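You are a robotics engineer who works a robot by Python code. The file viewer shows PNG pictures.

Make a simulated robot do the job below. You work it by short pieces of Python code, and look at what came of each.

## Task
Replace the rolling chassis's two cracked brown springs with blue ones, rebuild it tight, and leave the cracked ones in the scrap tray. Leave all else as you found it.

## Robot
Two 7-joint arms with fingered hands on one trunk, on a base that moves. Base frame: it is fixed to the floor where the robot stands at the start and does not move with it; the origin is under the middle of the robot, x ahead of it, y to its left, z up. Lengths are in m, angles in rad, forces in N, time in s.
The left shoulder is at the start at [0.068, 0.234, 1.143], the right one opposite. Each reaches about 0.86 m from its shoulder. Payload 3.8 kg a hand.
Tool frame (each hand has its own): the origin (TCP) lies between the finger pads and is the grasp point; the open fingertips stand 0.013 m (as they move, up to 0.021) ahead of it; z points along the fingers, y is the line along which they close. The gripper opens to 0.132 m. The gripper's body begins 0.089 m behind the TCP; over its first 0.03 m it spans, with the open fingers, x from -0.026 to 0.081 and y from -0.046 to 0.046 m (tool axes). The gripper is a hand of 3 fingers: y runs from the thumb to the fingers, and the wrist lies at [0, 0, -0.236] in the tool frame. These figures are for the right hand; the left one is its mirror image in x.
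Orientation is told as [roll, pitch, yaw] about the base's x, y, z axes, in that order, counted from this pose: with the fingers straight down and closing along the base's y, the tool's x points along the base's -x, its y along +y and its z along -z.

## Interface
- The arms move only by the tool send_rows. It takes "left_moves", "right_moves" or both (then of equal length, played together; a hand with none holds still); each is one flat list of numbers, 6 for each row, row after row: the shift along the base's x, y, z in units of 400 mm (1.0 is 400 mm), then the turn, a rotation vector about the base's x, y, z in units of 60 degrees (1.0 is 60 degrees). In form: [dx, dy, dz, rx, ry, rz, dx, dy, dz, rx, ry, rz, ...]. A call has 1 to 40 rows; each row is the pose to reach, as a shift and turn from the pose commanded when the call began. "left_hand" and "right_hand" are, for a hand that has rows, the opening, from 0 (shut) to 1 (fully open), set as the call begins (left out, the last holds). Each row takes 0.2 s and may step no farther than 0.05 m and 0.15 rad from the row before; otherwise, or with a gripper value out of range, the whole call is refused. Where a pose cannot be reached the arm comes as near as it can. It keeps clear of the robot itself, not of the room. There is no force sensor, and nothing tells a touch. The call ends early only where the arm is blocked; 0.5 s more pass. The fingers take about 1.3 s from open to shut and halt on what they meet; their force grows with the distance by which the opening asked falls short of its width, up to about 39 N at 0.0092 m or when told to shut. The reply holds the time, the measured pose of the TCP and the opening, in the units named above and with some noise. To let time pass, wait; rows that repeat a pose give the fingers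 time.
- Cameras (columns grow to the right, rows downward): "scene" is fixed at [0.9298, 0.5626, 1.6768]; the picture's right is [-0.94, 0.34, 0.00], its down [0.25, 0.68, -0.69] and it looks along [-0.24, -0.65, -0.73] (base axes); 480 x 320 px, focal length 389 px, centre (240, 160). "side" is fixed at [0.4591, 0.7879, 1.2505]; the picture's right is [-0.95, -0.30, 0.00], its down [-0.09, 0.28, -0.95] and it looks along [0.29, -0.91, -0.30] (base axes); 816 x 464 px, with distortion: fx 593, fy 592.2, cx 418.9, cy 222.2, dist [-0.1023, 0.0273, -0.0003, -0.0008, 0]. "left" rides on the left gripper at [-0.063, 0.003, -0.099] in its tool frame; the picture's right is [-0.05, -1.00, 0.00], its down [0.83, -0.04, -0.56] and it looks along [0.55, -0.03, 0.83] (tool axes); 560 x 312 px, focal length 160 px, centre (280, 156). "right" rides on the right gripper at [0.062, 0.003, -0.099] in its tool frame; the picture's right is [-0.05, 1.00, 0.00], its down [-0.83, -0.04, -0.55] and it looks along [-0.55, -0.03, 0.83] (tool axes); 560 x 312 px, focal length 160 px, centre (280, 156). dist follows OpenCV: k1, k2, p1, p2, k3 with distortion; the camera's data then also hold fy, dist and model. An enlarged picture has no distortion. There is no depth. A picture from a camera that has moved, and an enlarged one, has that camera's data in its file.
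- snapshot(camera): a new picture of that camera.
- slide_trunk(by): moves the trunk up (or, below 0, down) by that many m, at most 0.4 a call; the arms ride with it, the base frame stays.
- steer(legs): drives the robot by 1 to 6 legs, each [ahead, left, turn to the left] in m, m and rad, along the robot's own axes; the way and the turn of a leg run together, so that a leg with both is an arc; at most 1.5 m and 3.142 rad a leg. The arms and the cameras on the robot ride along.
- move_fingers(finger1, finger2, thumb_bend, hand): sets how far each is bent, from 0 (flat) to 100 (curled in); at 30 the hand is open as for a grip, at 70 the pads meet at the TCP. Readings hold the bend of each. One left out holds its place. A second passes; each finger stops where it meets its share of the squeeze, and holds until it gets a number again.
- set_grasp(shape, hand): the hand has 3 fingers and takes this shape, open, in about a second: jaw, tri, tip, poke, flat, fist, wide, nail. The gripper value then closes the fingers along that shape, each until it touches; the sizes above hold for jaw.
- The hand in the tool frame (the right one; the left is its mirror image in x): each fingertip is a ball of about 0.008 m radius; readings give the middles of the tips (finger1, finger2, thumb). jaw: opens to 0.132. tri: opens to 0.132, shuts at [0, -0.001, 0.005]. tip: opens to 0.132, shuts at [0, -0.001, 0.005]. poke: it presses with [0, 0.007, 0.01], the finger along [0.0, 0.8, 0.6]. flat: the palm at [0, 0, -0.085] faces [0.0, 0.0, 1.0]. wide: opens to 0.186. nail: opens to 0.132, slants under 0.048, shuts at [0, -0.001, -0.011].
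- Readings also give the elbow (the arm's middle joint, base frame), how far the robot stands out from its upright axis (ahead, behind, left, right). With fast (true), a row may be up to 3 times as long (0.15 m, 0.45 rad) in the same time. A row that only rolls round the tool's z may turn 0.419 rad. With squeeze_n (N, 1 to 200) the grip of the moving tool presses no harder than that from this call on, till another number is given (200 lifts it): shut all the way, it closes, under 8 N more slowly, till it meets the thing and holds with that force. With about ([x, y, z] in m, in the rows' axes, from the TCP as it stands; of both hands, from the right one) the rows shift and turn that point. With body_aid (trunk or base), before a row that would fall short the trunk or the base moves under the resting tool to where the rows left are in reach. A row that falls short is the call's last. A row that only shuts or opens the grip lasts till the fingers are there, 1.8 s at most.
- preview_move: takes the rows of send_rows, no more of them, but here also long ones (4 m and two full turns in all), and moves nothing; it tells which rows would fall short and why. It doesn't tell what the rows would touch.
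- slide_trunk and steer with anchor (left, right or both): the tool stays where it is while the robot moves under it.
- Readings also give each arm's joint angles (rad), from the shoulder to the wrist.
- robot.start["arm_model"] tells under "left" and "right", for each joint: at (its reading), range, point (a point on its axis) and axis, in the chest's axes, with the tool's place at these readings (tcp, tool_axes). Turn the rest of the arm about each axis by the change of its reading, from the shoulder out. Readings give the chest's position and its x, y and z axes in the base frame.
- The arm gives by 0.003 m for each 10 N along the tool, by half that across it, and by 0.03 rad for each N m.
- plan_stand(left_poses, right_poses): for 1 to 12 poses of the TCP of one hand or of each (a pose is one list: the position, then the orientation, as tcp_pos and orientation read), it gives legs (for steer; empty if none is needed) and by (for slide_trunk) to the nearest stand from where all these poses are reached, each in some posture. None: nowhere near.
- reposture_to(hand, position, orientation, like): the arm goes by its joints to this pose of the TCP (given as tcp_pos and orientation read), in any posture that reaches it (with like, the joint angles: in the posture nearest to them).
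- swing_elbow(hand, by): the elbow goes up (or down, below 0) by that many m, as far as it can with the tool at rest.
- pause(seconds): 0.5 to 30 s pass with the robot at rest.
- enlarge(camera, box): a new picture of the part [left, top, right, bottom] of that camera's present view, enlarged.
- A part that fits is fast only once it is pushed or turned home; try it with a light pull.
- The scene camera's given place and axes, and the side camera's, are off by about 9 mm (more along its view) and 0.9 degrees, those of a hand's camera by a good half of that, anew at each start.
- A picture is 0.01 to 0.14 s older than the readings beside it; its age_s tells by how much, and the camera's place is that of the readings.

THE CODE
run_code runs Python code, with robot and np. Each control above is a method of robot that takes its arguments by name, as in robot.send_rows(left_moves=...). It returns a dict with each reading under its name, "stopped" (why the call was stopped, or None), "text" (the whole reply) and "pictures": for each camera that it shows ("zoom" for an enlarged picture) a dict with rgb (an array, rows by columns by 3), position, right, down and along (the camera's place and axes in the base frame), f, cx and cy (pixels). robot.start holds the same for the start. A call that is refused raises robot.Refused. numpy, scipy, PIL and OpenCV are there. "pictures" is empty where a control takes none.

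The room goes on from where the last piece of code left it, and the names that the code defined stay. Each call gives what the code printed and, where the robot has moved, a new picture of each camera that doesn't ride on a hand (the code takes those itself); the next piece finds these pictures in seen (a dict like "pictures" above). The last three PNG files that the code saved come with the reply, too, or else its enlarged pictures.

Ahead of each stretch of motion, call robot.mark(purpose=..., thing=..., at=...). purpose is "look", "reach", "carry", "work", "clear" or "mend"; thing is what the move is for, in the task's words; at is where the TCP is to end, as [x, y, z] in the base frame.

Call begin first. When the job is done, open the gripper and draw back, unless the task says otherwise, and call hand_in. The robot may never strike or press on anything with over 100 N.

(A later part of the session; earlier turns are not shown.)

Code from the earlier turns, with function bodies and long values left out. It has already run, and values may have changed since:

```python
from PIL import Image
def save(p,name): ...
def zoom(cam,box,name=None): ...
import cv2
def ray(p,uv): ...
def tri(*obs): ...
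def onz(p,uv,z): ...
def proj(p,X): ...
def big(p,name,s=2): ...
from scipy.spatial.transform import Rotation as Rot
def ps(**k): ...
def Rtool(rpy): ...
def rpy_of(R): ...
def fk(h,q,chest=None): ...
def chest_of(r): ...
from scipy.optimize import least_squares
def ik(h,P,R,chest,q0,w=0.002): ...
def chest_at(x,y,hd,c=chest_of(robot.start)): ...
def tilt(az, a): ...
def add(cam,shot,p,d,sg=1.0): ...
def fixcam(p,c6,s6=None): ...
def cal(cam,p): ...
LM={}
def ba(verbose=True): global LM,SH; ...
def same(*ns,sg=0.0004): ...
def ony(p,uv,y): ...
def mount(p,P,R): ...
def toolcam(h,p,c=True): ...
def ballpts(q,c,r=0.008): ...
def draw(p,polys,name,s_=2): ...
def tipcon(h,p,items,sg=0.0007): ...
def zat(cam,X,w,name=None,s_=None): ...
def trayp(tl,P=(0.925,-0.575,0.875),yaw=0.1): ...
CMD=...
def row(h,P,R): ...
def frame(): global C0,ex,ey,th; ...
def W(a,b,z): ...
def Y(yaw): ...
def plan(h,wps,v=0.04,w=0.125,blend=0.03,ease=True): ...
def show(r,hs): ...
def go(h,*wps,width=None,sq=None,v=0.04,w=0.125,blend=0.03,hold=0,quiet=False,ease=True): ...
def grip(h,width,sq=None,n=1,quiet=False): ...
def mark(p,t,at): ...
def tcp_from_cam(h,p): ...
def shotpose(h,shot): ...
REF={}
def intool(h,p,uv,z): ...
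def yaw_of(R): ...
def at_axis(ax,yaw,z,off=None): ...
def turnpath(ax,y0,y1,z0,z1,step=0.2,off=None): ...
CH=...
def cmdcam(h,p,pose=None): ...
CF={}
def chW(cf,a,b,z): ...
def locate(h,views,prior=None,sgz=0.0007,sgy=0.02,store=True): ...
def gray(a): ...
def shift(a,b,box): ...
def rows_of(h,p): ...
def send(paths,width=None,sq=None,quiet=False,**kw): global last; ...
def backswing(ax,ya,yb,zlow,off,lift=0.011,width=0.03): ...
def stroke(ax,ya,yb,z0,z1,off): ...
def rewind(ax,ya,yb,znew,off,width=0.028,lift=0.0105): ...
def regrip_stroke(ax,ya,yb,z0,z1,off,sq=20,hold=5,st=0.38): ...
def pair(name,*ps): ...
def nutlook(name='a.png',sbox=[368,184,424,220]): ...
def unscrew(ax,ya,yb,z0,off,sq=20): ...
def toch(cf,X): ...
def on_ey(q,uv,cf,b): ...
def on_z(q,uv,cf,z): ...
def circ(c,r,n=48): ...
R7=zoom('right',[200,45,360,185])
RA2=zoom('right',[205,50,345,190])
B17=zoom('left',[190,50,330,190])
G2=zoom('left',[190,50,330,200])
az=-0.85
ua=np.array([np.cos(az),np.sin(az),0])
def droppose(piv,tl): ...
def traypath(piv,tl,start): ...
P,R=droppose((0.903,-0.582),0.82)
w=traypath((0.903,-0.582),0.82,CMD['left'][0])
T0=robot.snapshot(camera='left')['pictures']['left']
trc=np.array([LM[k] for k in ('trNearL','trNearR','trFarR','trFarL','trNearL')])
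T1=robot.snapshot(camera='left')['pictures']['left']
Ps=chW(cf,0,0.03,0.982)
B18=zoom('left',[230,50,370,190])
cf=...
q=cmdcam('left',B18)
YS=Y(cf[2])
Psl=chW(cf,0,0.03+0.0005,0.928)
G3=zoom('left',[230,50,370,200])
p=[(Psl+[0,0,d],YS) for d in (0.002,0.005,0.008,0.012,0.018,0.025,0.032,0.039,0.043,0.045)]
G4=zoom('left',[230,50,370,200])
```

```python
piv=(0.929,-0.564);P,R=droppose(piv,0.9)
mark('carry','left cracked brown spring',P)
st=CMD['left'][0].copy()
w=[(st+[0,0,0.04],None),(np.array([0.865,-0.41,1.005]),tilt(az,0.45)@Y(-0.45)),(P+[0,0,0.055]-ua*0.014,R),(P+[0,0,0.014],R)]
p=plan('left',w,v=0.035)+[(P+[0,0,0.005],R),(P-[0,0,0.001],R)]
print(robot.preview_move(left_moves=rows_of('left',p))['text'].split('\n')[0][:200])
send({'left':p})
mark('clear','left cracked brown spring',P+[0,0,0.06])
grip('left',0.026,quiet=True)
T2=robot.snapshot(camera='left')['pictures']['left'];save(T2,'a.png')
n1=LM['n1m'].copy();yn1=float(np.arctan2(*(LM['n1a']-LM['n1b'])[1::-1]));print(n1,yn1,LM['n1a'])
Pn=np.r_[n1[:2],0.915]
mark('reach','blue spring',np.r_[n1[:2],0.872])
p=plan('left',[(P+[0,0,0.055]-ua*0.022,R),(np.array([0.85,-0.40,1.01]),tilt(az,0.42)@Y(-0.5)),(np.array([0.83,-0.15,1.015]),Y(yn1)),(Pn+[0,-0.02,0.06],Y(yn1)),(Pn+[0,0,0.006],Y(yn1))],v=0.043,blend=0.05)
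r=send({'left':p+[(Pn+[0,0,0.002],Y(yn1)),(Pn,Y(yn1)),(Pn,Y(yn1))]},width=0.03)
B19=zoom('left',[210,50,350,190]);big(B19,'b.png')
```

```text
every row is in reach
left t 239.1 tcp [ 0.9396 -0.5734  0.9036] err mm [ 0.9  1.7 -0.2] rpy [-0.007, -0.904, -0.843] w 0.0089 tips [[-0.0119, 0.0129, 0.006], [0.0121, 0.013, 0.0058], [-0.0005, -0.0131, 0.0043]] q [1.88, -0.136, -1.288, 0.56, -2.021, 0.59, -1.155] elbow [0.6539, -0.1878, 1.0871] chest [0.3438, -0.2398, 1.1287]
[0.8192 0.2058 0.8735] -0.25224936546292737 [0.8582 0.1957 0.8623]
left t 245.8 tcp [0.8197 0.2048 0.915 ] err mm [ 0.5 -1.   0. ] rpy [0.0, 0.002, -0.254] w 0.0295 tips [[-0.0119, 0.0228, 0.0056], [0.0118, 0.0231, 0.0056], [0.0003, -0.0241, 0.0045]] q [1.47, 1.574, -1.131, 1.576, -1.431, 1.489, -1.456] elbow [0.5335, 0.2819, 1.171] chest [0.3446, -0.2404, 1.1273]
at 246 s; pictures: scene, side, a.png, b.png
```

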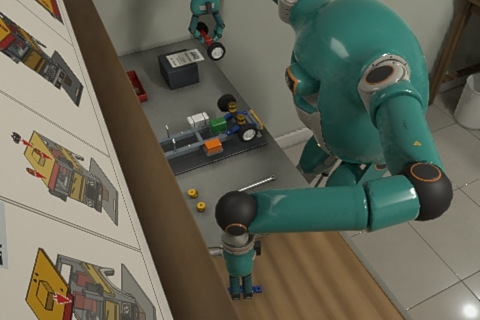

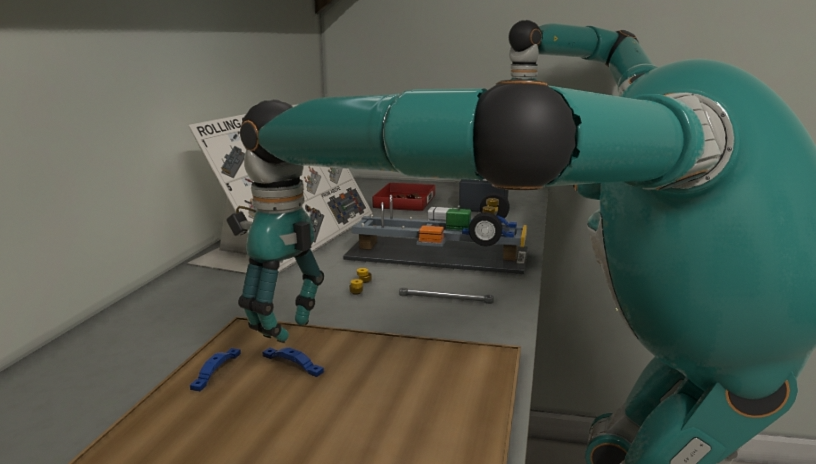

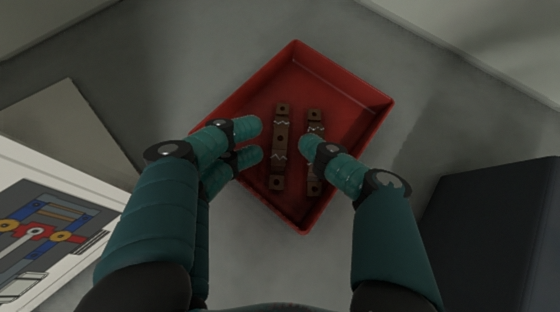

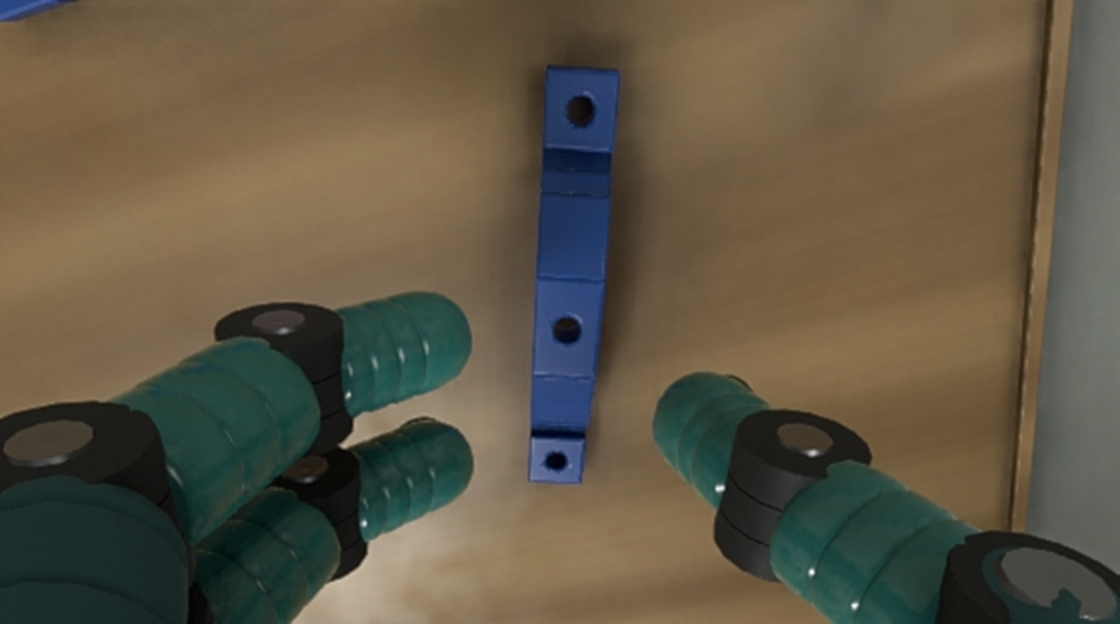

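```python
SPM=np.array([[-0.04,0,0.0112],[0,0,0],[0.04,0,0.0112]])
def fitpts(h,p,model,uvs,x0,sg=(1,1,0.01,0.03,0.03,1)):
    tq=toolcam(h,p);x0=np.array(x0,float)
    def pts(x): return np.array(model)@Rot.from_rotvec(x[3:]).as_matrix().T+x[:3]
    def f(x): return np.r_[(proj(tq,pts(x))-np.array(uvs)).ravel()/0.6,(x-x0)/np.array(sg)]
    so=least_squares(f,x0,x_scale=0.001);print('fit',so.x,'res',(so.fun[:2*len(uvs)]*0.6).round(1));return so.x,pts(so.x)
xo,_=fitpts('left',G2,SPM,[(332,73),(322,204.5),(317.5,269.5)],[0,0,0,0,0,0],(1,1,0.01,0.001,0.001,1))
xn,_=fitpts('left',B19,SPM,[(290,55),(283,164.5),(278,230)],[0,0,0.0415,0,0,0],(1,1,0.01,0.001,0.001,1))
def pick_target(x,want=(0,-0.0004,0.0)):
    P,R=CMD['left'];Rn=R@Rot.from_rotvec([0,0,x[5]]).as_matrix();return P+R@x[:3]-Rn@np.array(want),Rn
Pk,Rk=pick_target(xn,(0,-0.0004,0.0));print(Pk)
go('left',(Pk,Rk),v=0.014,quiet=True)
r=grip('left',0.0,sq=18,n=2)
G5=zoom('left',[210,50,350,200])
mark('carry','blue spring',chW(cf,0,-0.03,0.928))
Ps=REF['sprR_up'][0]+[0,0,0.014];YS=Y(0.081)
p=plan('left',[(Pk+[0,0,0.07],Rk),(np.array([0.84,0.03,1.015]),YS),(Ps+[0,0.0,0.03],YS),(Ps+[0,0,0.005],YS)],v=0.04,blend=0.04)
r=send({'left':[(Pk+[0,0,0.004],Rk)]+p+[(Ps+[0,0,0.0015],YS),(Ps,YS),(Ps,YS)]})
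G6=zoom('left',[190,50,330,200]);save(G5,'a.png');big(G6,'b.png');zoom('side',[350,170,430,235],'c.png');
```

```text
fit [ 0.0008 -0.0004 -0.002   0.0001  0.      0.0013] res [-0.4 -0.   0.9  0.1 -0.6 -0. ]
fit [ 0.0001 -0.0011  0.0413  0.      0.     -0.0015] res [-0.1 -0.   0.2  0.  -0.1 -0. ]
[0.8189 0.2051 0.8737]
left t 248.6 tcp [0.8205 0.2055 0.8749] err mm [1.6 0.4 1.2] rpy [0.0, 0.001, -0.252] w 0.0104 tips [[-0.0116, 0.0133, 0.0054], [0.0115, 0.0138, 0.0054], [-0.0003, -0.012, 0.0044]] q [1.4, 1.545, -1.15, 1.571, -1.463, 1.401, -1.454] elbow [0.5353, 0.2856, 1.1601] chest [0.3446, -0.2404, 1.1273]
left t 252.7 tcp [ 0.8625 -0.273   0.9879] err mm [0.4 0.1 1. ] rpy [-0.003, 0.001, 0.077] w 0.0104 tips [[-0.0116, 0.0133, 0.0054], [0.0115, 0.0138, 0.0054], [-0.0003, -0.012, 0.0044]] q [1.998, 0.48, -1.199, 1.169, -1.506, 1.709, -0.363] elbow [0.709, -0.02, 1.1795] chest [0.3437, -0.2406, 1.1288]
at 253 s; pictures: scene, side, a.png, b.png, c.png
```

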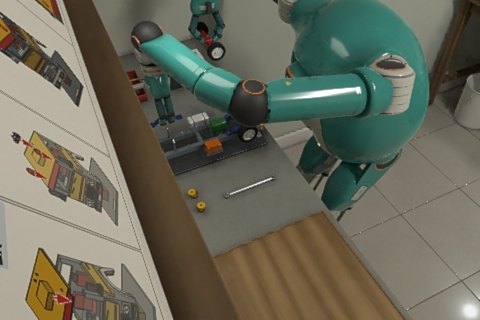

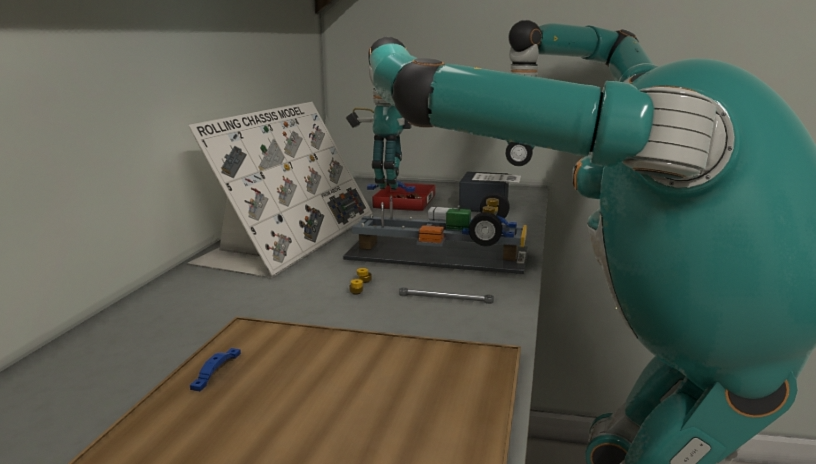

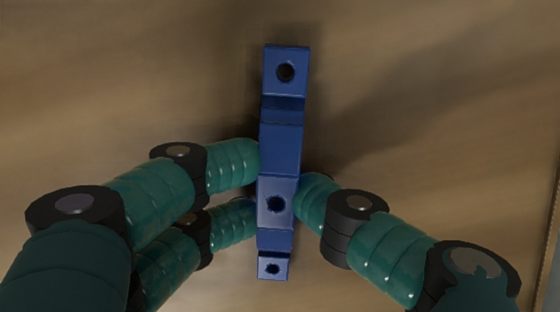

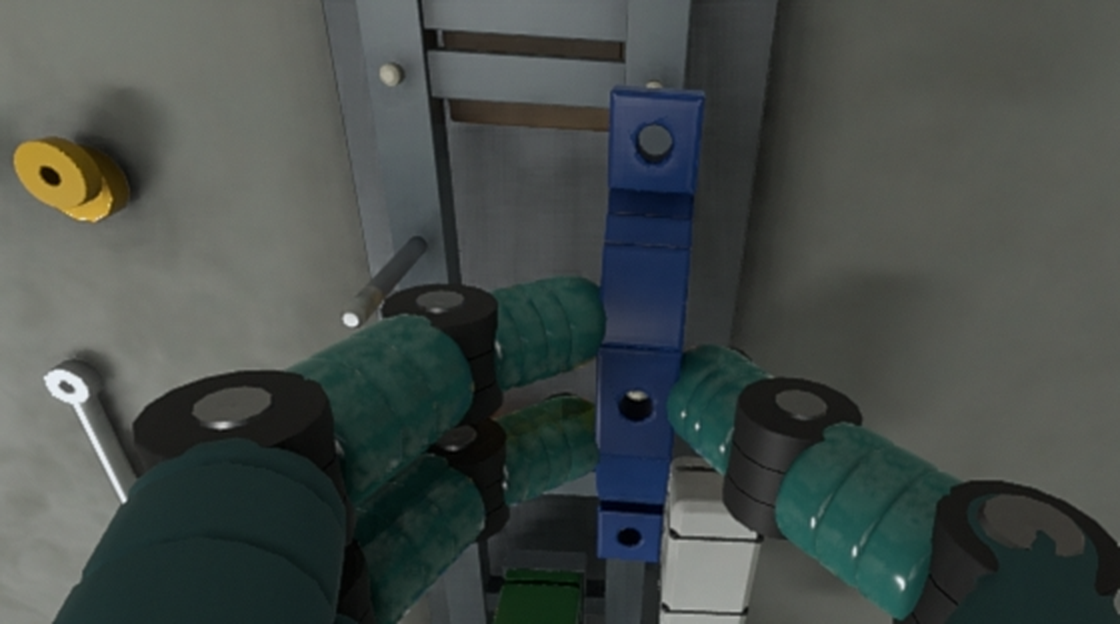

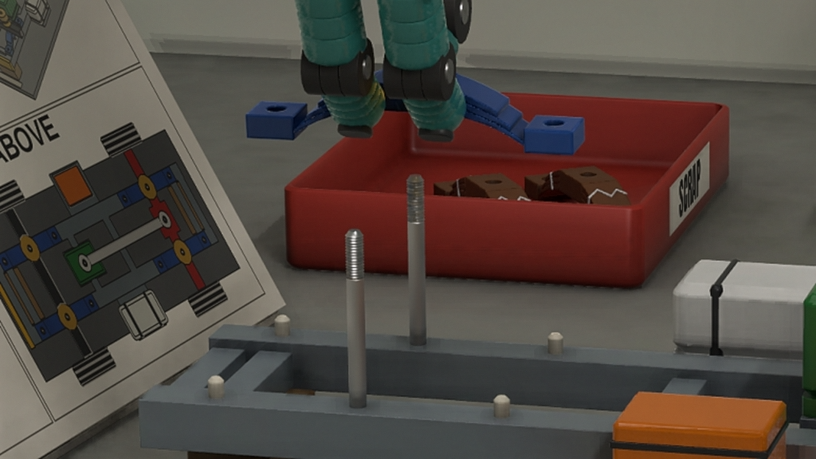

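```python
CH['baseL']=(0,.03,.9095);CH['baseR']=(0,-.03,.9095)
xs,pts=fitpts('left',G6,SPM,[(327,71),(318,202.5),(314.5,268)],[0,0,0,0,0,0],(1,1,0.01,0.001,0.001,1))
G6b=zoom('left',[200,45,310,110]);big(G6b,'a.png')
cf=locate('left',[(G6,dict(pRLa=(194.5,37),tipL=(175,160),baseL=(210.5,121.5),pRRa=(327,46.5)))],prior=[0.859,-0.243,0.081,0.0005],sgy=0.004)
def inch(h,X,cf): return toch(cf,CMD[h][0]+CMD[h][1]@X)
print([inch('left',x,cf) for x in pts])
# how the old spring stood when it had just left the post
cfo=CF['left'].copy();sv=CMD['left'];CMD['left']=list(REF['sprR_up'])
cf2=locate('left',[(G2,dict(pRLa=(180.5,43),tipL=(157.5,177)))],prior=[0.859,-0.243,0.081,0.0005],sgy=0.002,store=False)
print([inch('left',x,cf2) for x in SPM@Rot.from_rotvec(xo[3:]).as_matrix().T+xo[:3]]);CMD['left']=sv
```

```text
fit [ 0.0004  0.001  -0.0015  0.0001  0.     -0.0014] res [-0.4 -0.   0.8  0.1 -0.5 -0.1]
chassis in cmd frame [ 0.8592 -0.2431  0.0821  0.0007] res [ 0.2  0.5  0.2 -0.6 -0.9 -0.   0.4  0.2  0.2  0.3]
[array([ 0.0402, -0.0291,  0.9766]), array([ 0.0002, -0.0291,  0.9878]), array([-0.0398, -0.0291,  0.9766])]
chassis in cmd frame [ 0.8582 -0.2416  0.0809  0.0007] res [-0.2  0.3  0.2 -0.3  0.2 -0. ]
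[array([ 0.0407, -0.0323,  0.963 ]), array([ 0.0007, -0.0321,  0.9742]), array([-0.0393, -0.032 ,  0.963 ])]
at 253 s; pictures: a.png
```

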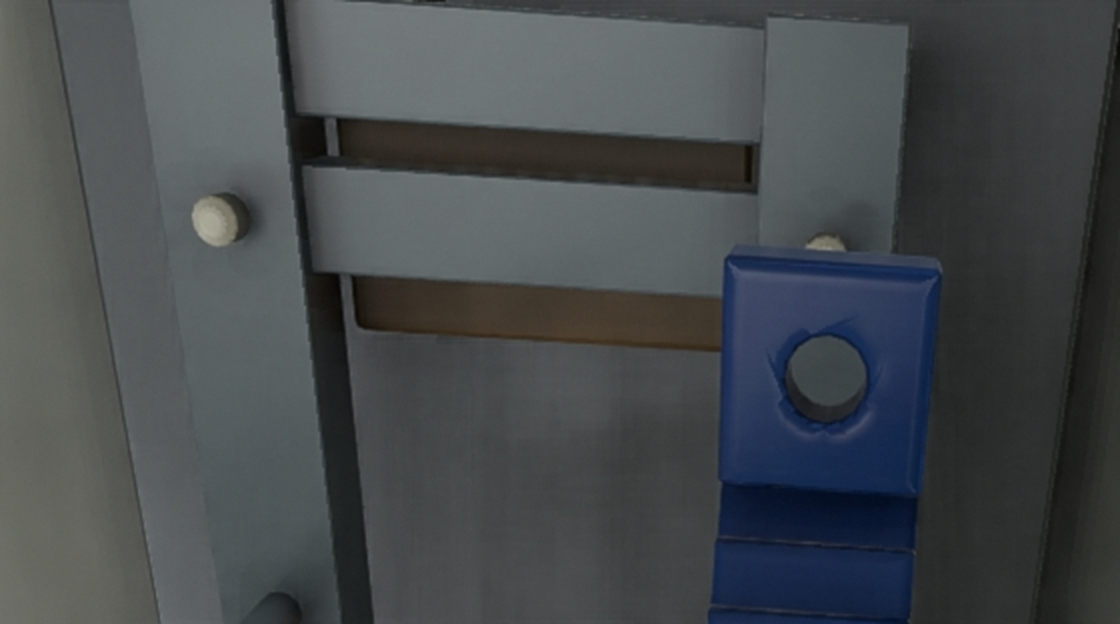

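```python
cfS=cf.copy()
def chv(cf,a,b): return chW(cf,a,b,0)*[1,1,0]-chW(cf,0,0,0)*[1,1,0]
Pi=CMD['left'][0]+chv(cf,-0.0002,-0.0009);Pi[2]=0
z0=CMD['left'][0][2];zseat=z0-(0.9878-0.9277);print(zseat)
send({'left':[(Pi+[0,0,z0-d],YS) for d in (0.005,0.011,0.016,0.019,0.022,0.025,0.028,0.031)]})
G7=zoom('left',[190,50,330,200]);save(G7,'a.png');zoom('side',[355,180,425,230],'b.png');
```

```text
0.9268443263452967
left t 254.6 tcp [ 0.8622 -0.2733  0.955 ] err mm [ 0.2  0.7 -0.9] rpy [-0.003, 0.001, 0.077] w 0.0104 tips [[-0.0116, 0.0133, 0.0054], [0.0115, 0.0138, 0.0054], [-0.0003, -0.012, 0.0044]] q [1.951, 0.473, -1.222, 1.19, -1.536, 1.662, -0.356] elbow [0.7112, -0.0142, 1.1643] chest [0.3438, -0.2406, 1.1288]
at 255 s; pictures: scene, side, a.png, b.png
```

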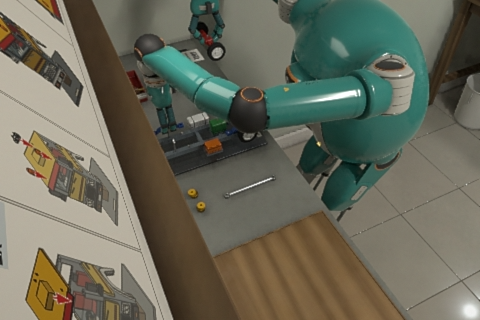

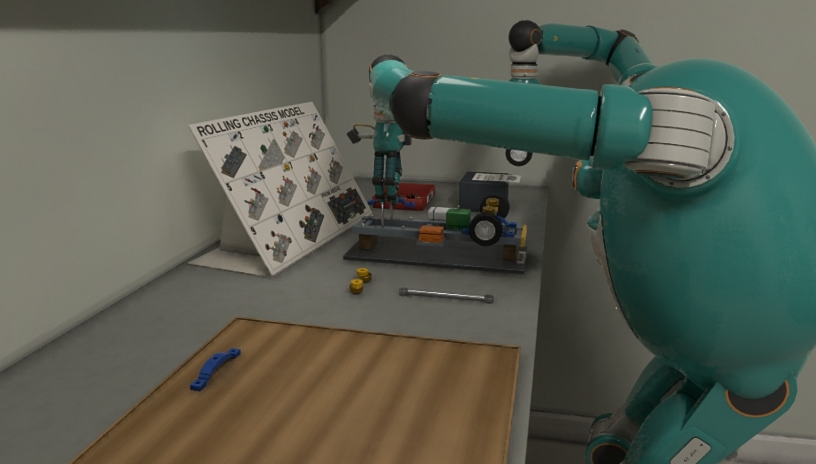

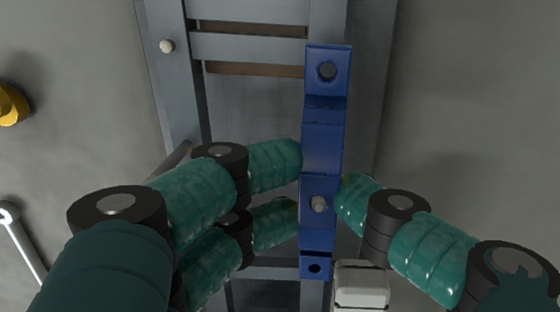

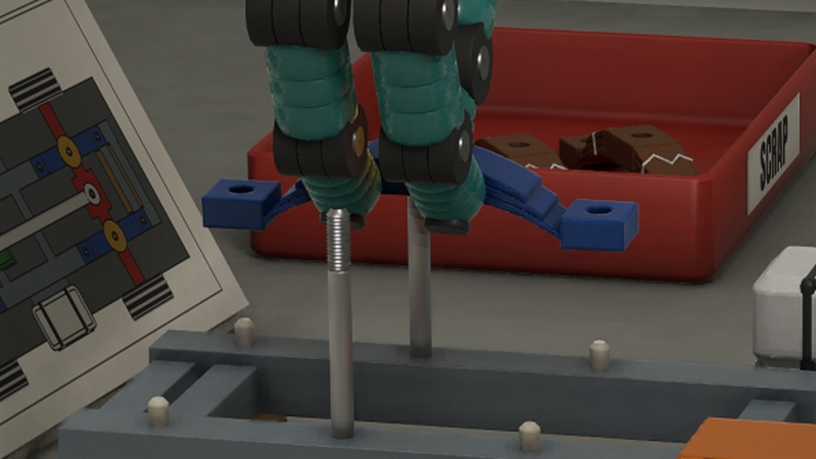

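```python
mark('work','blue spring',Pi+[0,0,zseat])
send({'left':[(Pi+[0,0,zseat+d],YS) for d in (0.024,0.018,0.012,0.008,0.006,0.004,0.002,0.0)]})
G8=zoom('left',[190,50,330,200]);Sa=zoom('side',[355,185,425,231])
send({'left':[(Pi+[0,0,zseat+d],YS) for d in (-0.002,-0.004,-0.004)]})
G9=zoom('left',[190,50,330,200]);Sb=zoom('side',[355,185,425,231])
pair('a.png',G8,G9);save(Sb,'b.png')
print('foot shift px',shift(Sa['rgb'],Sb['rgb'],(575,295,660,345)),shift(Sa['rgb'],Sb['rgb'],(185,270,270,318)))
```

```text
left t 256.5 tcp [ 0.8639 -0.2745  0.9269] err mm [ 1.9 -0.5  0.1] rpy [-0.003, 0.001, 0.077] w 0.0102 tips [[-0.012, 0.0132, 0.0048], [0.0118, 0.0124, 0.005], [-0.0003, -0.012, 0.0044]] q [1.909, 0.466, -1.244, 1.204, -1.564, 1.62, -0.349] elbow [0.7139, -0.0135, 1.1504] chest [0.3435, -0.2405, 1.1289]
left t 257.2 tcp [ 0.8621 -0.274   0.9277] err mm [ 0.1 -0.   4.9] rpy [-0.005, -0.001, 0.077] w 0.0103 tips [[-0.0126, 0.0133, 0.0036], [0.0118, 0.0124, 0.005], [-0.0003, -0.012, 0.0044]] q [1.908, 0.464, -1.244, 1.204, -1.566, 1.618, -0.349] elbow [0.7127, -0.019, 1.1471] chest [0.3428, -0.2407, 1.1291]
foot shift px [0.013 0.197] [0.0577 0.2131]
at 257 s; pictures: scene, side, a.png, b.png
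```

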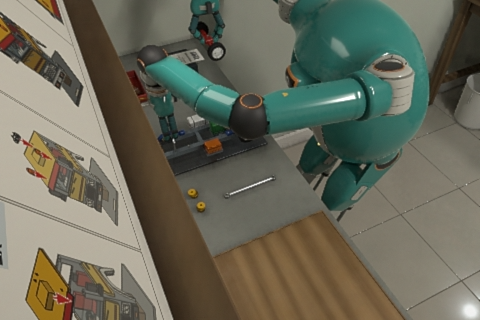

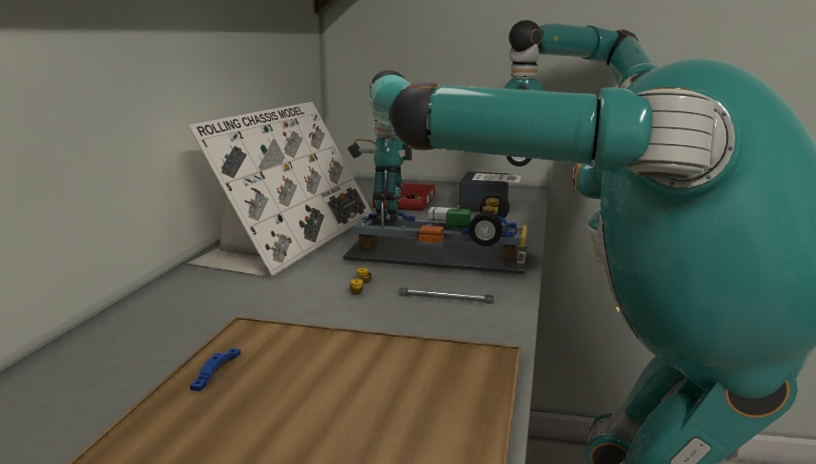

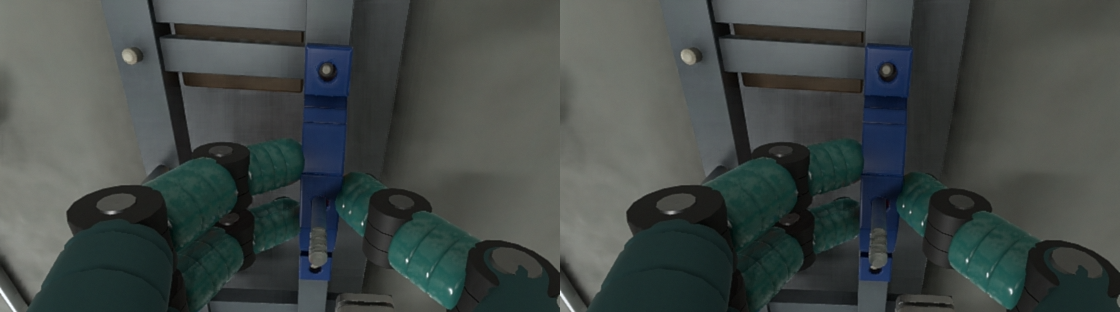

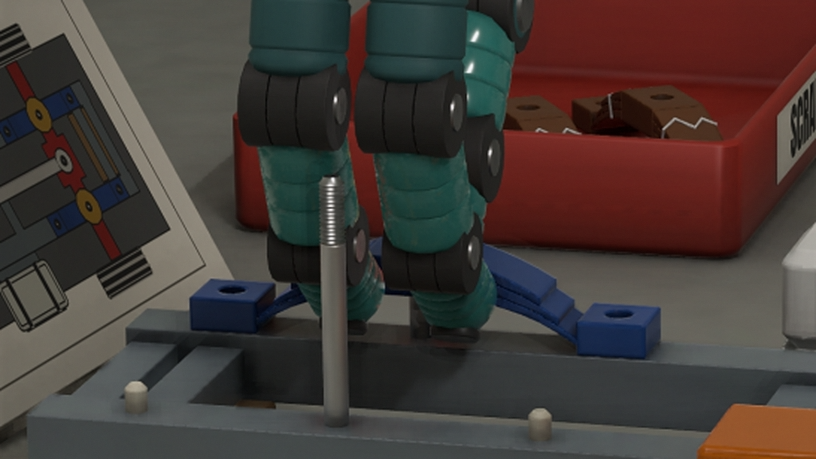

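```python
send({'left':[(Pi+[0,0,zseat+d],YS) for d in (-0.001,0.001,0.002)]})
Sc=zoom('side',[355,185,425,231])
print('foot shift px',shift(Sb['rgb'],Sc['rgb'],(575,295,665,345)),shift(Sb['rgb'],Sc['rgb'],(185,270,270,322)),'finger',shift(Sb['rgb'],Sc['rgb'],(350,60,480,170)))
save(Sc,'a.png')
```

```text
left t 258.1 tcp [ 0.8628 -0.2741  0.9279] err mm [ 0.8 -0.1 -0.9] rpy [-0.003, 0.001, 0.079] w 0.0103 tips [[-0.0126, 0.0133, 0.0036], [0.0118, 0.0124, 0.005], [-0.0003, -0.012, 0.0044]] q [1.911, 0.466, -1.243, 1.204, -1.562, 1.623, -0.347] elbow [0.7127, -0.0169, 1.1495] chest [0.3443, -0.24, 1.1292]
foot shift px [ 0.0514 -0.3664] [ 0.2388 -2.6516] finger [ 0.0239 -5.9736]
at 258 s; pictures: scene, side, a.png
```

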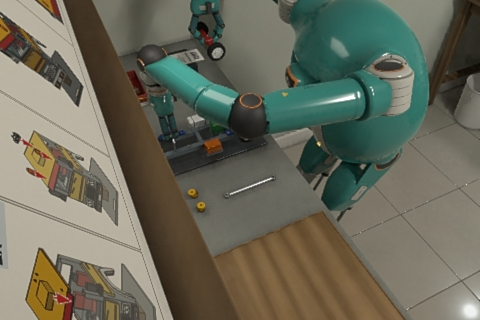

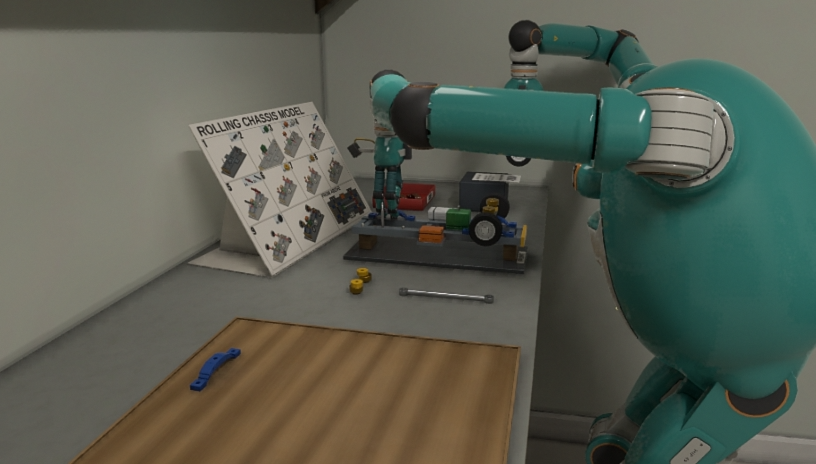

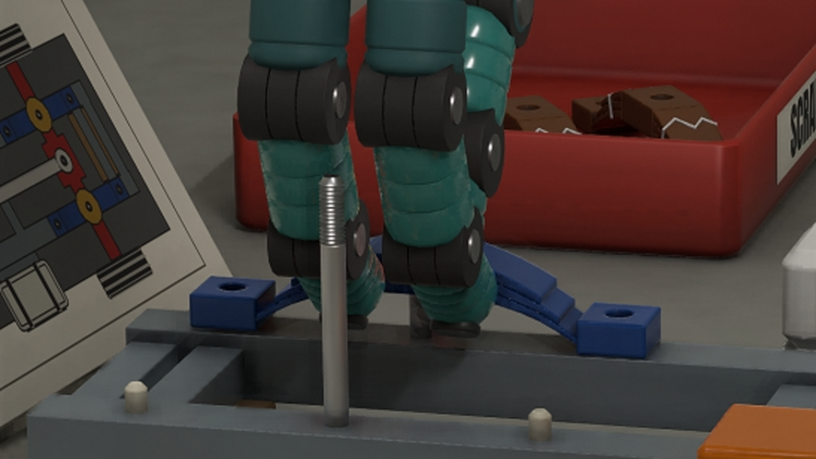

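```python
def crop(p,c,w=22,s_=9):
    im=Image.fromarray(p['rgb'].astype(np.uint8));return np.asarray(im.transform((2*w*s_,2*w*s_),Image.EXTENT,(c[0]-w,c[1]-w,c[0]+w,c[1]+w),Image.BICUBIC))
rows_=[np.hstack([crop(R7,(176,83)),crop(RA2,(186,74)),crop(B17,(336,49))]),np.hstack([crop(R7,(366,70)),crop(RA2,(381,60)),crop(B17,(191,39))])]
Image.fromarray(np.vstack(rows_)).save('a.png')
```

```text
at 258 s; pictures: a.png
```

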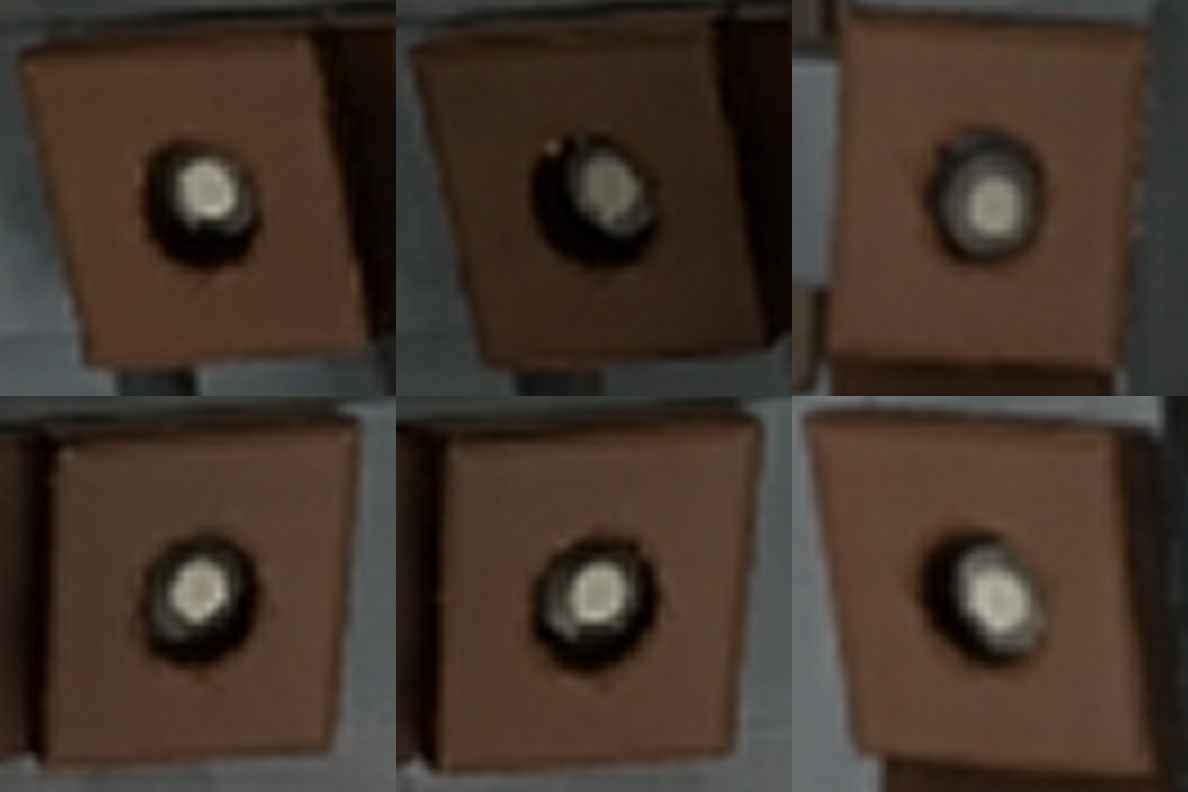

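```python
send({'left':[(Pi+[0,0,zseat+d],YS) for d in (0.001,0.0,-0.002,-0.005,-0.008,-0.008)]},width=0.0,sq=200)
Sb=zoom('side',[355,185,425,231]);G9=zoom('left',[190,50,330,200])
send({'left':[(Pi+[0,0,zseat+d],YS) for d in (-0.004,0.0,0.002)]})
Sc=zoom('side',[355,185,425,231])
print('foot shift px',shift(Sb['rgb'],Sc['rgb'],(575,295,665,345)),shift(Sb['rgb'],Sc['rgb'],(185,270,270,322)),'finger',shift(Sb['rgb'],Sc['rgb'],(350,60,480,170)))
Image.fromarray(np.vstack([Sb['rgb'][200:400],Sc['rgb'][200:400]]).astype(np.uint8)).save('a.png')
```

```text
left t 259.4 tcp [ 0.862  -0.2746  0.9267] err mm [-0.  -0.6  7.9] rpy [-0.004, -0.002, 0.076] w 0.0105 tips [[-0.0126, 0.0133, 0.0036], [0.0124, 0.0127, 0.0039], [0.0008, -0.01, 0.0029]] q [1.906, 0.463, -1.246, 1.203, -1.569, 1.614, -0.351] elbow [0.7132, -0.0158, 1.1483] chest [0.3417, -0.2388, 1.129]
left t 260.4 tcp [ 0.8621 -0.2743  0.9304] err mm [ 0.1 -0.3  1.6] rpy [0.0, -0.001, 0.084] w 0.0104 tips [[-0.0126, 0.0133, 0.0036], [0.0124, 0.0127, 0.0039], [0.0008, -0.01, 0.0029]] q [1.913, 0.466, -1.244, 1.204, -1.562, 1.623, -0.34] elbow [0.7126, -0.015, 1.1478] chest [0.3439, -0.2402, 1.1288]
foot shift px [-0.3601 -8.1591] [  0.0716 -10.6793] finger [  1.1508 -15.3292]
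at 260 s; pictures: scene, side, a.png
```

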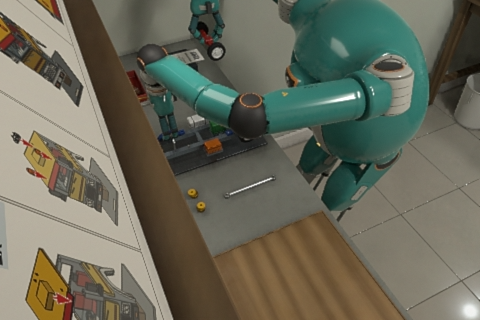

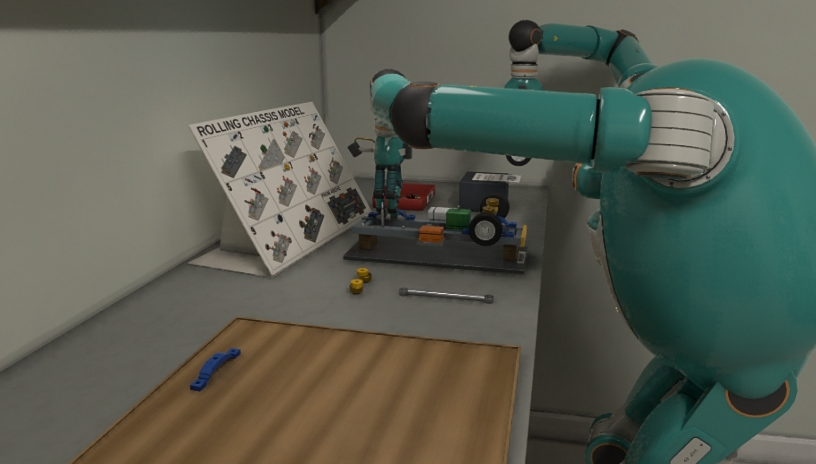

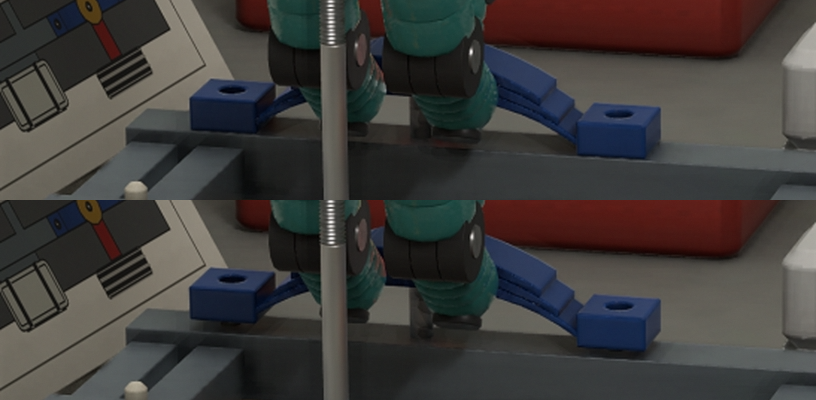

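```python
send({'left':[(Pi+[0,0,zseat+d],YS) for d in (0.0,-0.002)]},quiet=True)
mark('clear','blue spring',Pi+[0,0,0.99])
grip('left',0.024,quiet=True)
n2=LM['n2m'].copy();yn2=float(np.arctan2(*(LM['n2a']-LM['n2b'])[1::-1]));print(n2,yn2)
Pn=np.r_[n2[:2],0.915];Y2=Y(yn2)
st=CMD['left'][0].copy()
p1=[(Pi+[0,0,zseat+d],YS) for d in (0.006,0.02,0.04)]
send({'left':p1+[(Pi+[0,0,zseat+0.055],YS)]},quiet=True)
H1=zoom('left',[190,50,330,190]);save(H1,'a.png')
mark('reach','second blue spring',np.r_[n2[:2],0.872])
p=plan('left',[(np.r_[st[:2]+[0,0.03],1.01],YS),(np.array([0.86,0.05,1.0]),Y(0.95)),(Pn+[-0.01,-0.02,0.05],Y2),(Pn+[0,0,0.006],Y2)],v=0.043,w=0.135,blend=0.04)
r=send({'left':p+[(Pn+[0,0,0.002],Y2),(Pn,Y2),(Pn,Y2)]},width=0.03)
B20=zoom('left',[210,50,350,190]);big(B20,'b.png')
```

```text
[0.902  0.2518 0.8735] 1.6339998463312215
left t 267.3 tcp [0.9008 0.2527 0.9132] err mm [-1.2  0.9 -1.8] rpy [0.001, 0.002, 1.634] w 0.0309 tips [[-0.0117, 0.0225, 0.0044], [0.012, 0.0221, 0.0055], [-0.0001, -0.0242, 0.0037]] q [1.576, 1.3, -1.173, 0.988, -1.497, 1.562, 0.115] elbow [0.6032, 0.238, 1.1529] chest [0.3431, -0.2402, 1.1299]
at 267 s; pictures: scene, side, a.png, b.png
```

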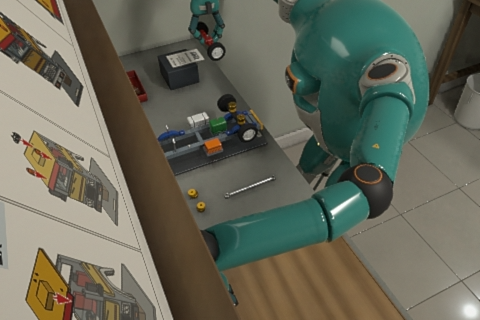

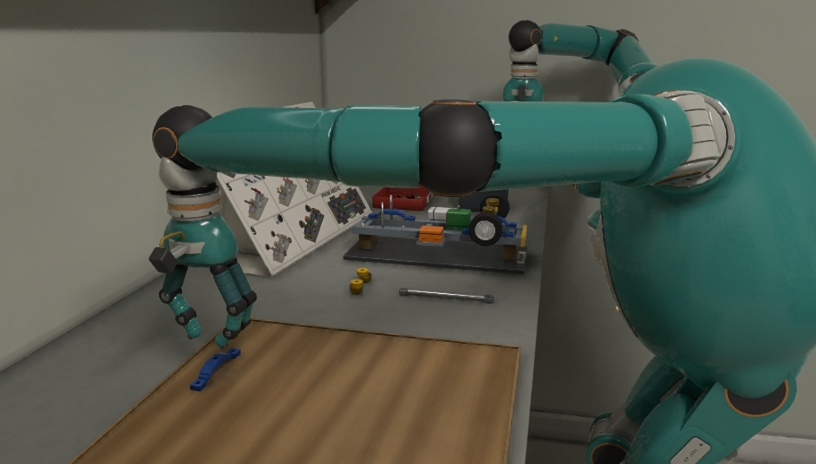

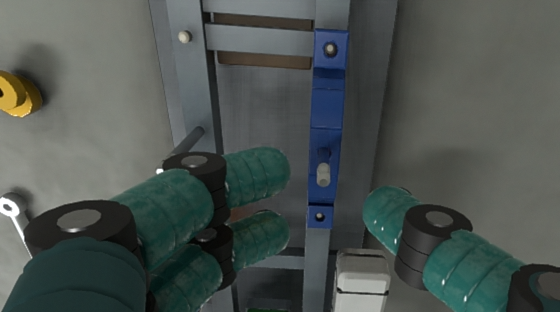

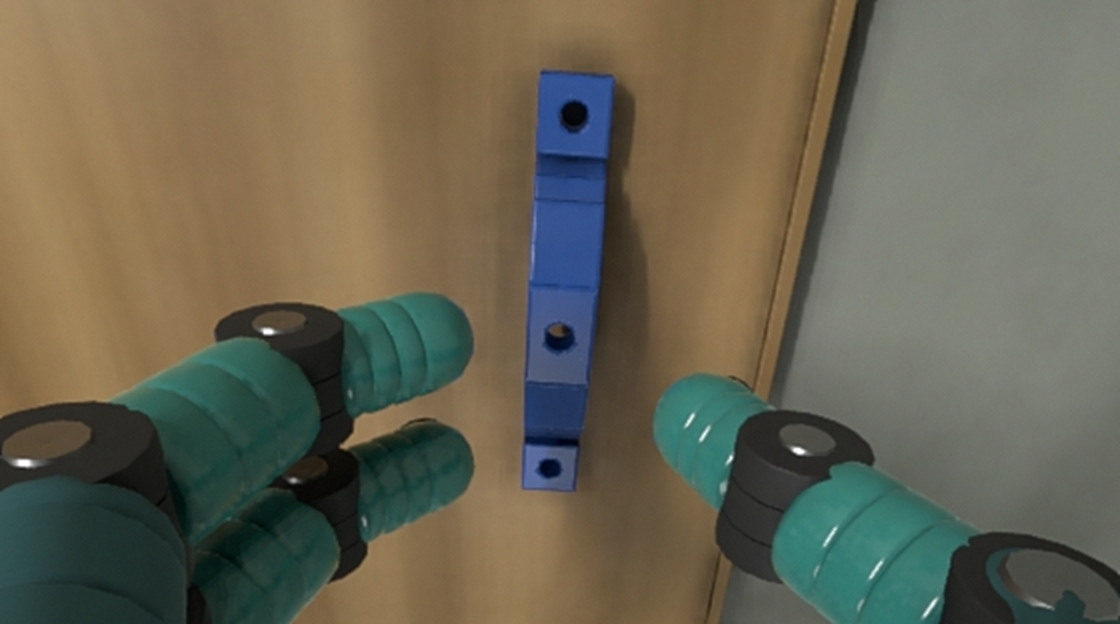

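```python
xn,_=fitpts('left',B20,SPM,[(287,57.5),(279.5,168.5),(274.5,234)],[0,0,0.0405,0,0,0],(1,1,0.01,0.001,0.001,1))
Pk,Rk=pick_target(xn,(0,-0.0004,0.0));print(Pk)
go('left',(Pk,Rk),v=0.014,quiet=True)
r=grip('left',0.0,sq=18,n=2)
mark('carry','second blue spring',chW(cfS,0,0.03,0.928))
Ps=Pi+chv(cfS,0,0.06)+[0,0,0.987]
p=plan('left',[(Pk+[0,0,0.07],Rk),(np.array([0.86,0.02,1.015]),Y(0.6)),(Ps+[0,0.0,0.028],YS),(Ps+[0,0,0.005],YS)],v=0.04,w=0.135,blend=0.04)
r=send({'left':[(Pk+[0,0,0.004],Rk)]+p+[(Ps+[0,0,0.0015],YS),(Ps,YS),(Ps,YS)]})
G10=zoom('left',[230,50,370,200]);big(G10,'b.png');zoom('side',[345,170,425,235],'c.png');
```

```text
fit [ 0.0007  0.0003  0.0382  0.     -0.      0.0054] res [-0.1  0.   0.2 -0.  -0.1  0. ]
[0.9013 0.2511 0.8768]
left t 270.2 tcp [0.9018 0.2509 0.8777] err mm [ 0.5 -0.2  0.9] rpy [0.001, 0.002, 1.634] w 0.0122 tips [[-0.0121, 0.0143, 0.0053], [0.0116, 0.0144, 0.0038], [-0.0001, -0.0105, 0.0031]] q [1.513, 1.279, -1.178, 0.991, -1.499, 1.492, 0.12] elbow [0.6033, 0.2373, 1.1337] chest [0.343, -0.2403, 1.1299]
left t 274.5 tcp [ 0.8578 -0.2128  0.9884] err mm [0.7 1.4 1.4] rpy [-0.003, -0.003, 0.088] w 0.0123 tips [[-0.012, 0.0135, 0.004], [0.0116, 0.0144, 0.0038], [-0.0008, -0.012, 0.0028]] q [1.936, 0.658, -1.178, 1.37, -1.499, 1.716, -0.34] elbow [0.7068, 0.0427, 1.178] chest [0.3432, -0.2403, 1.1296]
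at 275 s; pictures: scene, side, b.png, c.png
```

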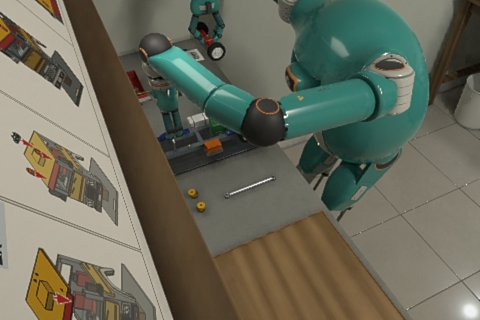

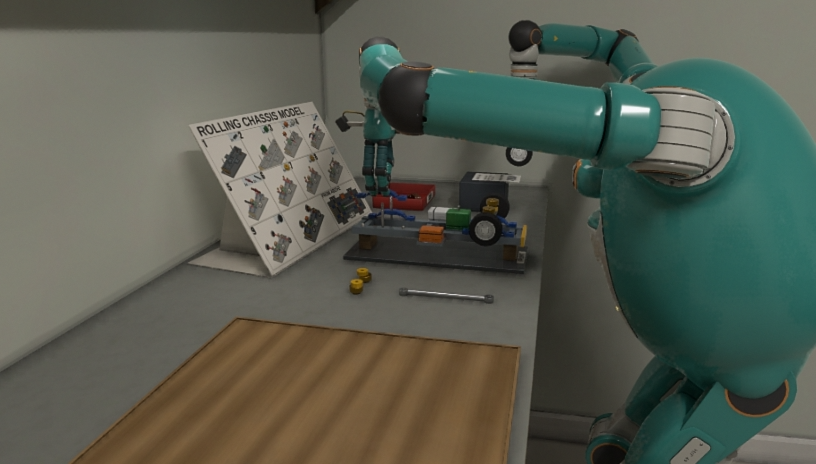

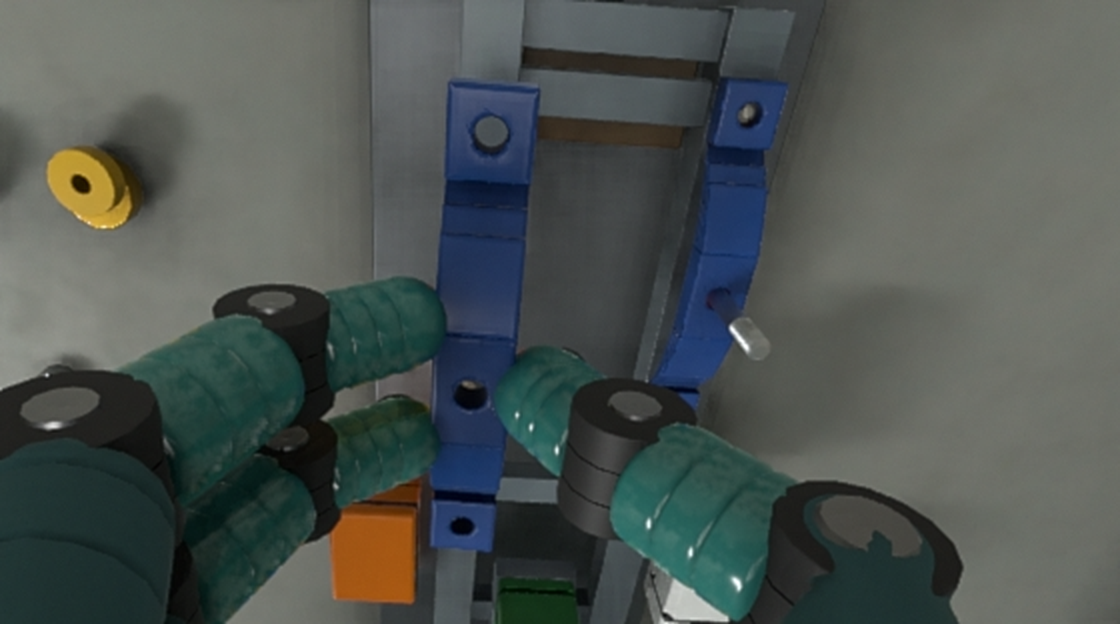

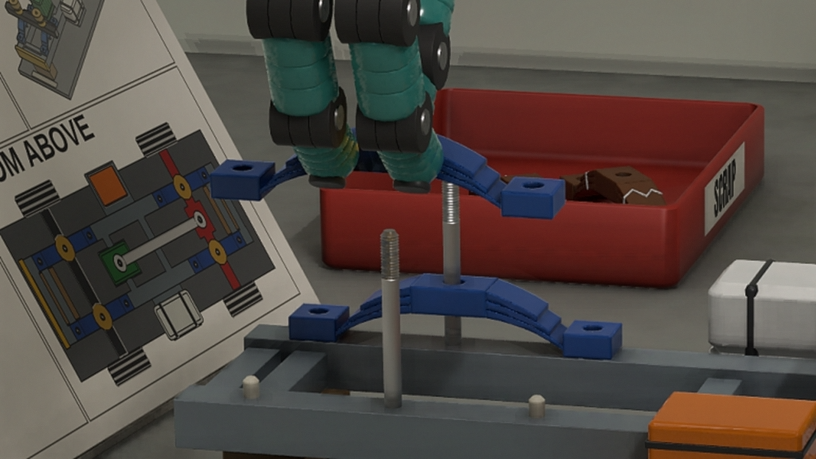

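```python
def locate2(h,p,d,lines,prior,sgy=0.006):
    q=cmdcam(h,p);x0=np.array(prior)
    def f(x):
        r=[]
        for n,uv in d.items(): r+=list(proj(q,chW(x,*CH[n]))-uv)
        for uv,b,z in lines: r.append((on_z(q,uv,x,z)[1]-b)/0.0004)
        return np.r_[r,(x[3]-x0[3])/0.001,(x[2]-x0[2])/sgy]
    so=least_squares(f,x0,x_scale=0.001);print('chassis',so.x,so.fun.round(1));CF[h]=so.x;return so.x
xs,pts=fitpts('left',G10,SPM,[(245,66),(235,197),(231,263)],[0,0,0,0,0,0],(1,1,0.01,0.001,0.001,1))
cf=locate2('left',G10,dict(pRRa=(373.5,57),tipR=(379.5,174.5)),[((246.7,15),0.03,0.9095),((227.7,300),0.03,0.9095)],[0.859,-0.243,0.081,0.0007])
H_=[inch('left',x,cf) for x in pts];print(H_)
```

```text
fit [-0.0007  0.001   0.0005  0.0001 -0.      0.0055] res [-0.4 -0.   0.9  0.  -0.6  0. ]
chassis [ 0.8588 -0.2442  0.0794 -0.0004] [-0.4 -0.9  0.7  1.1 -0.2 -0.1 -1.1 -0.3]
[array([0.0414, 0.0309, 0.9758]), array([0.0014, 0.031 , 0.987 ]), array([-0.0386,  0.0312,  0.9758])]
at 275 s; pictures: none, as the robot has not moved
```

```python
Pi2=CMD['left'][0]+chv(cf,-0.0006,-0.001);Pi2[2]=0;YS2=Y(0.081+0.003)
z0=CMD['left'][0][2];zseat2=z0-(0.9865-0.9277)+0.0003;print(zseat2)
send({'left':[(Pi2+[0,0,z0-d],YS2) for d in (0.005,0.011,0.015,0.018,0.021,0.024,0.027,0.030)]})
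G11=zoom('left',[230,50,370,200]);Sq=zoom('side',[345,180,415,230]);Sq['rgb']=cv2.resize(Sq['rgb'].astype(np.uint8),(555,312),interpolation=cv2.INTER_AREA);pair('a.png',G11,Sq)
```

```text
0.9284999999999999
left t 276.5 tcp [ 0.8579 -0.2162  0.9663] err mm [ 1.3 -1.   9.3] rpy [-0.005, -0.01, 0.091] w 0.0144 tips [[-0.0118, 0.0135, 0.0029], [0.0121, 0.013, 0.0033], [-0.0008, -0.012, 0.0028]] q [1.901, 0.651, -1.192, 1.384, -1.529, 1.677, -0.333] elbow [0.7076, 0.0427, 1.167] chest [0.3417, -0.2397, 1.13]
at 277 s; pictures: scene, side, a.png
```

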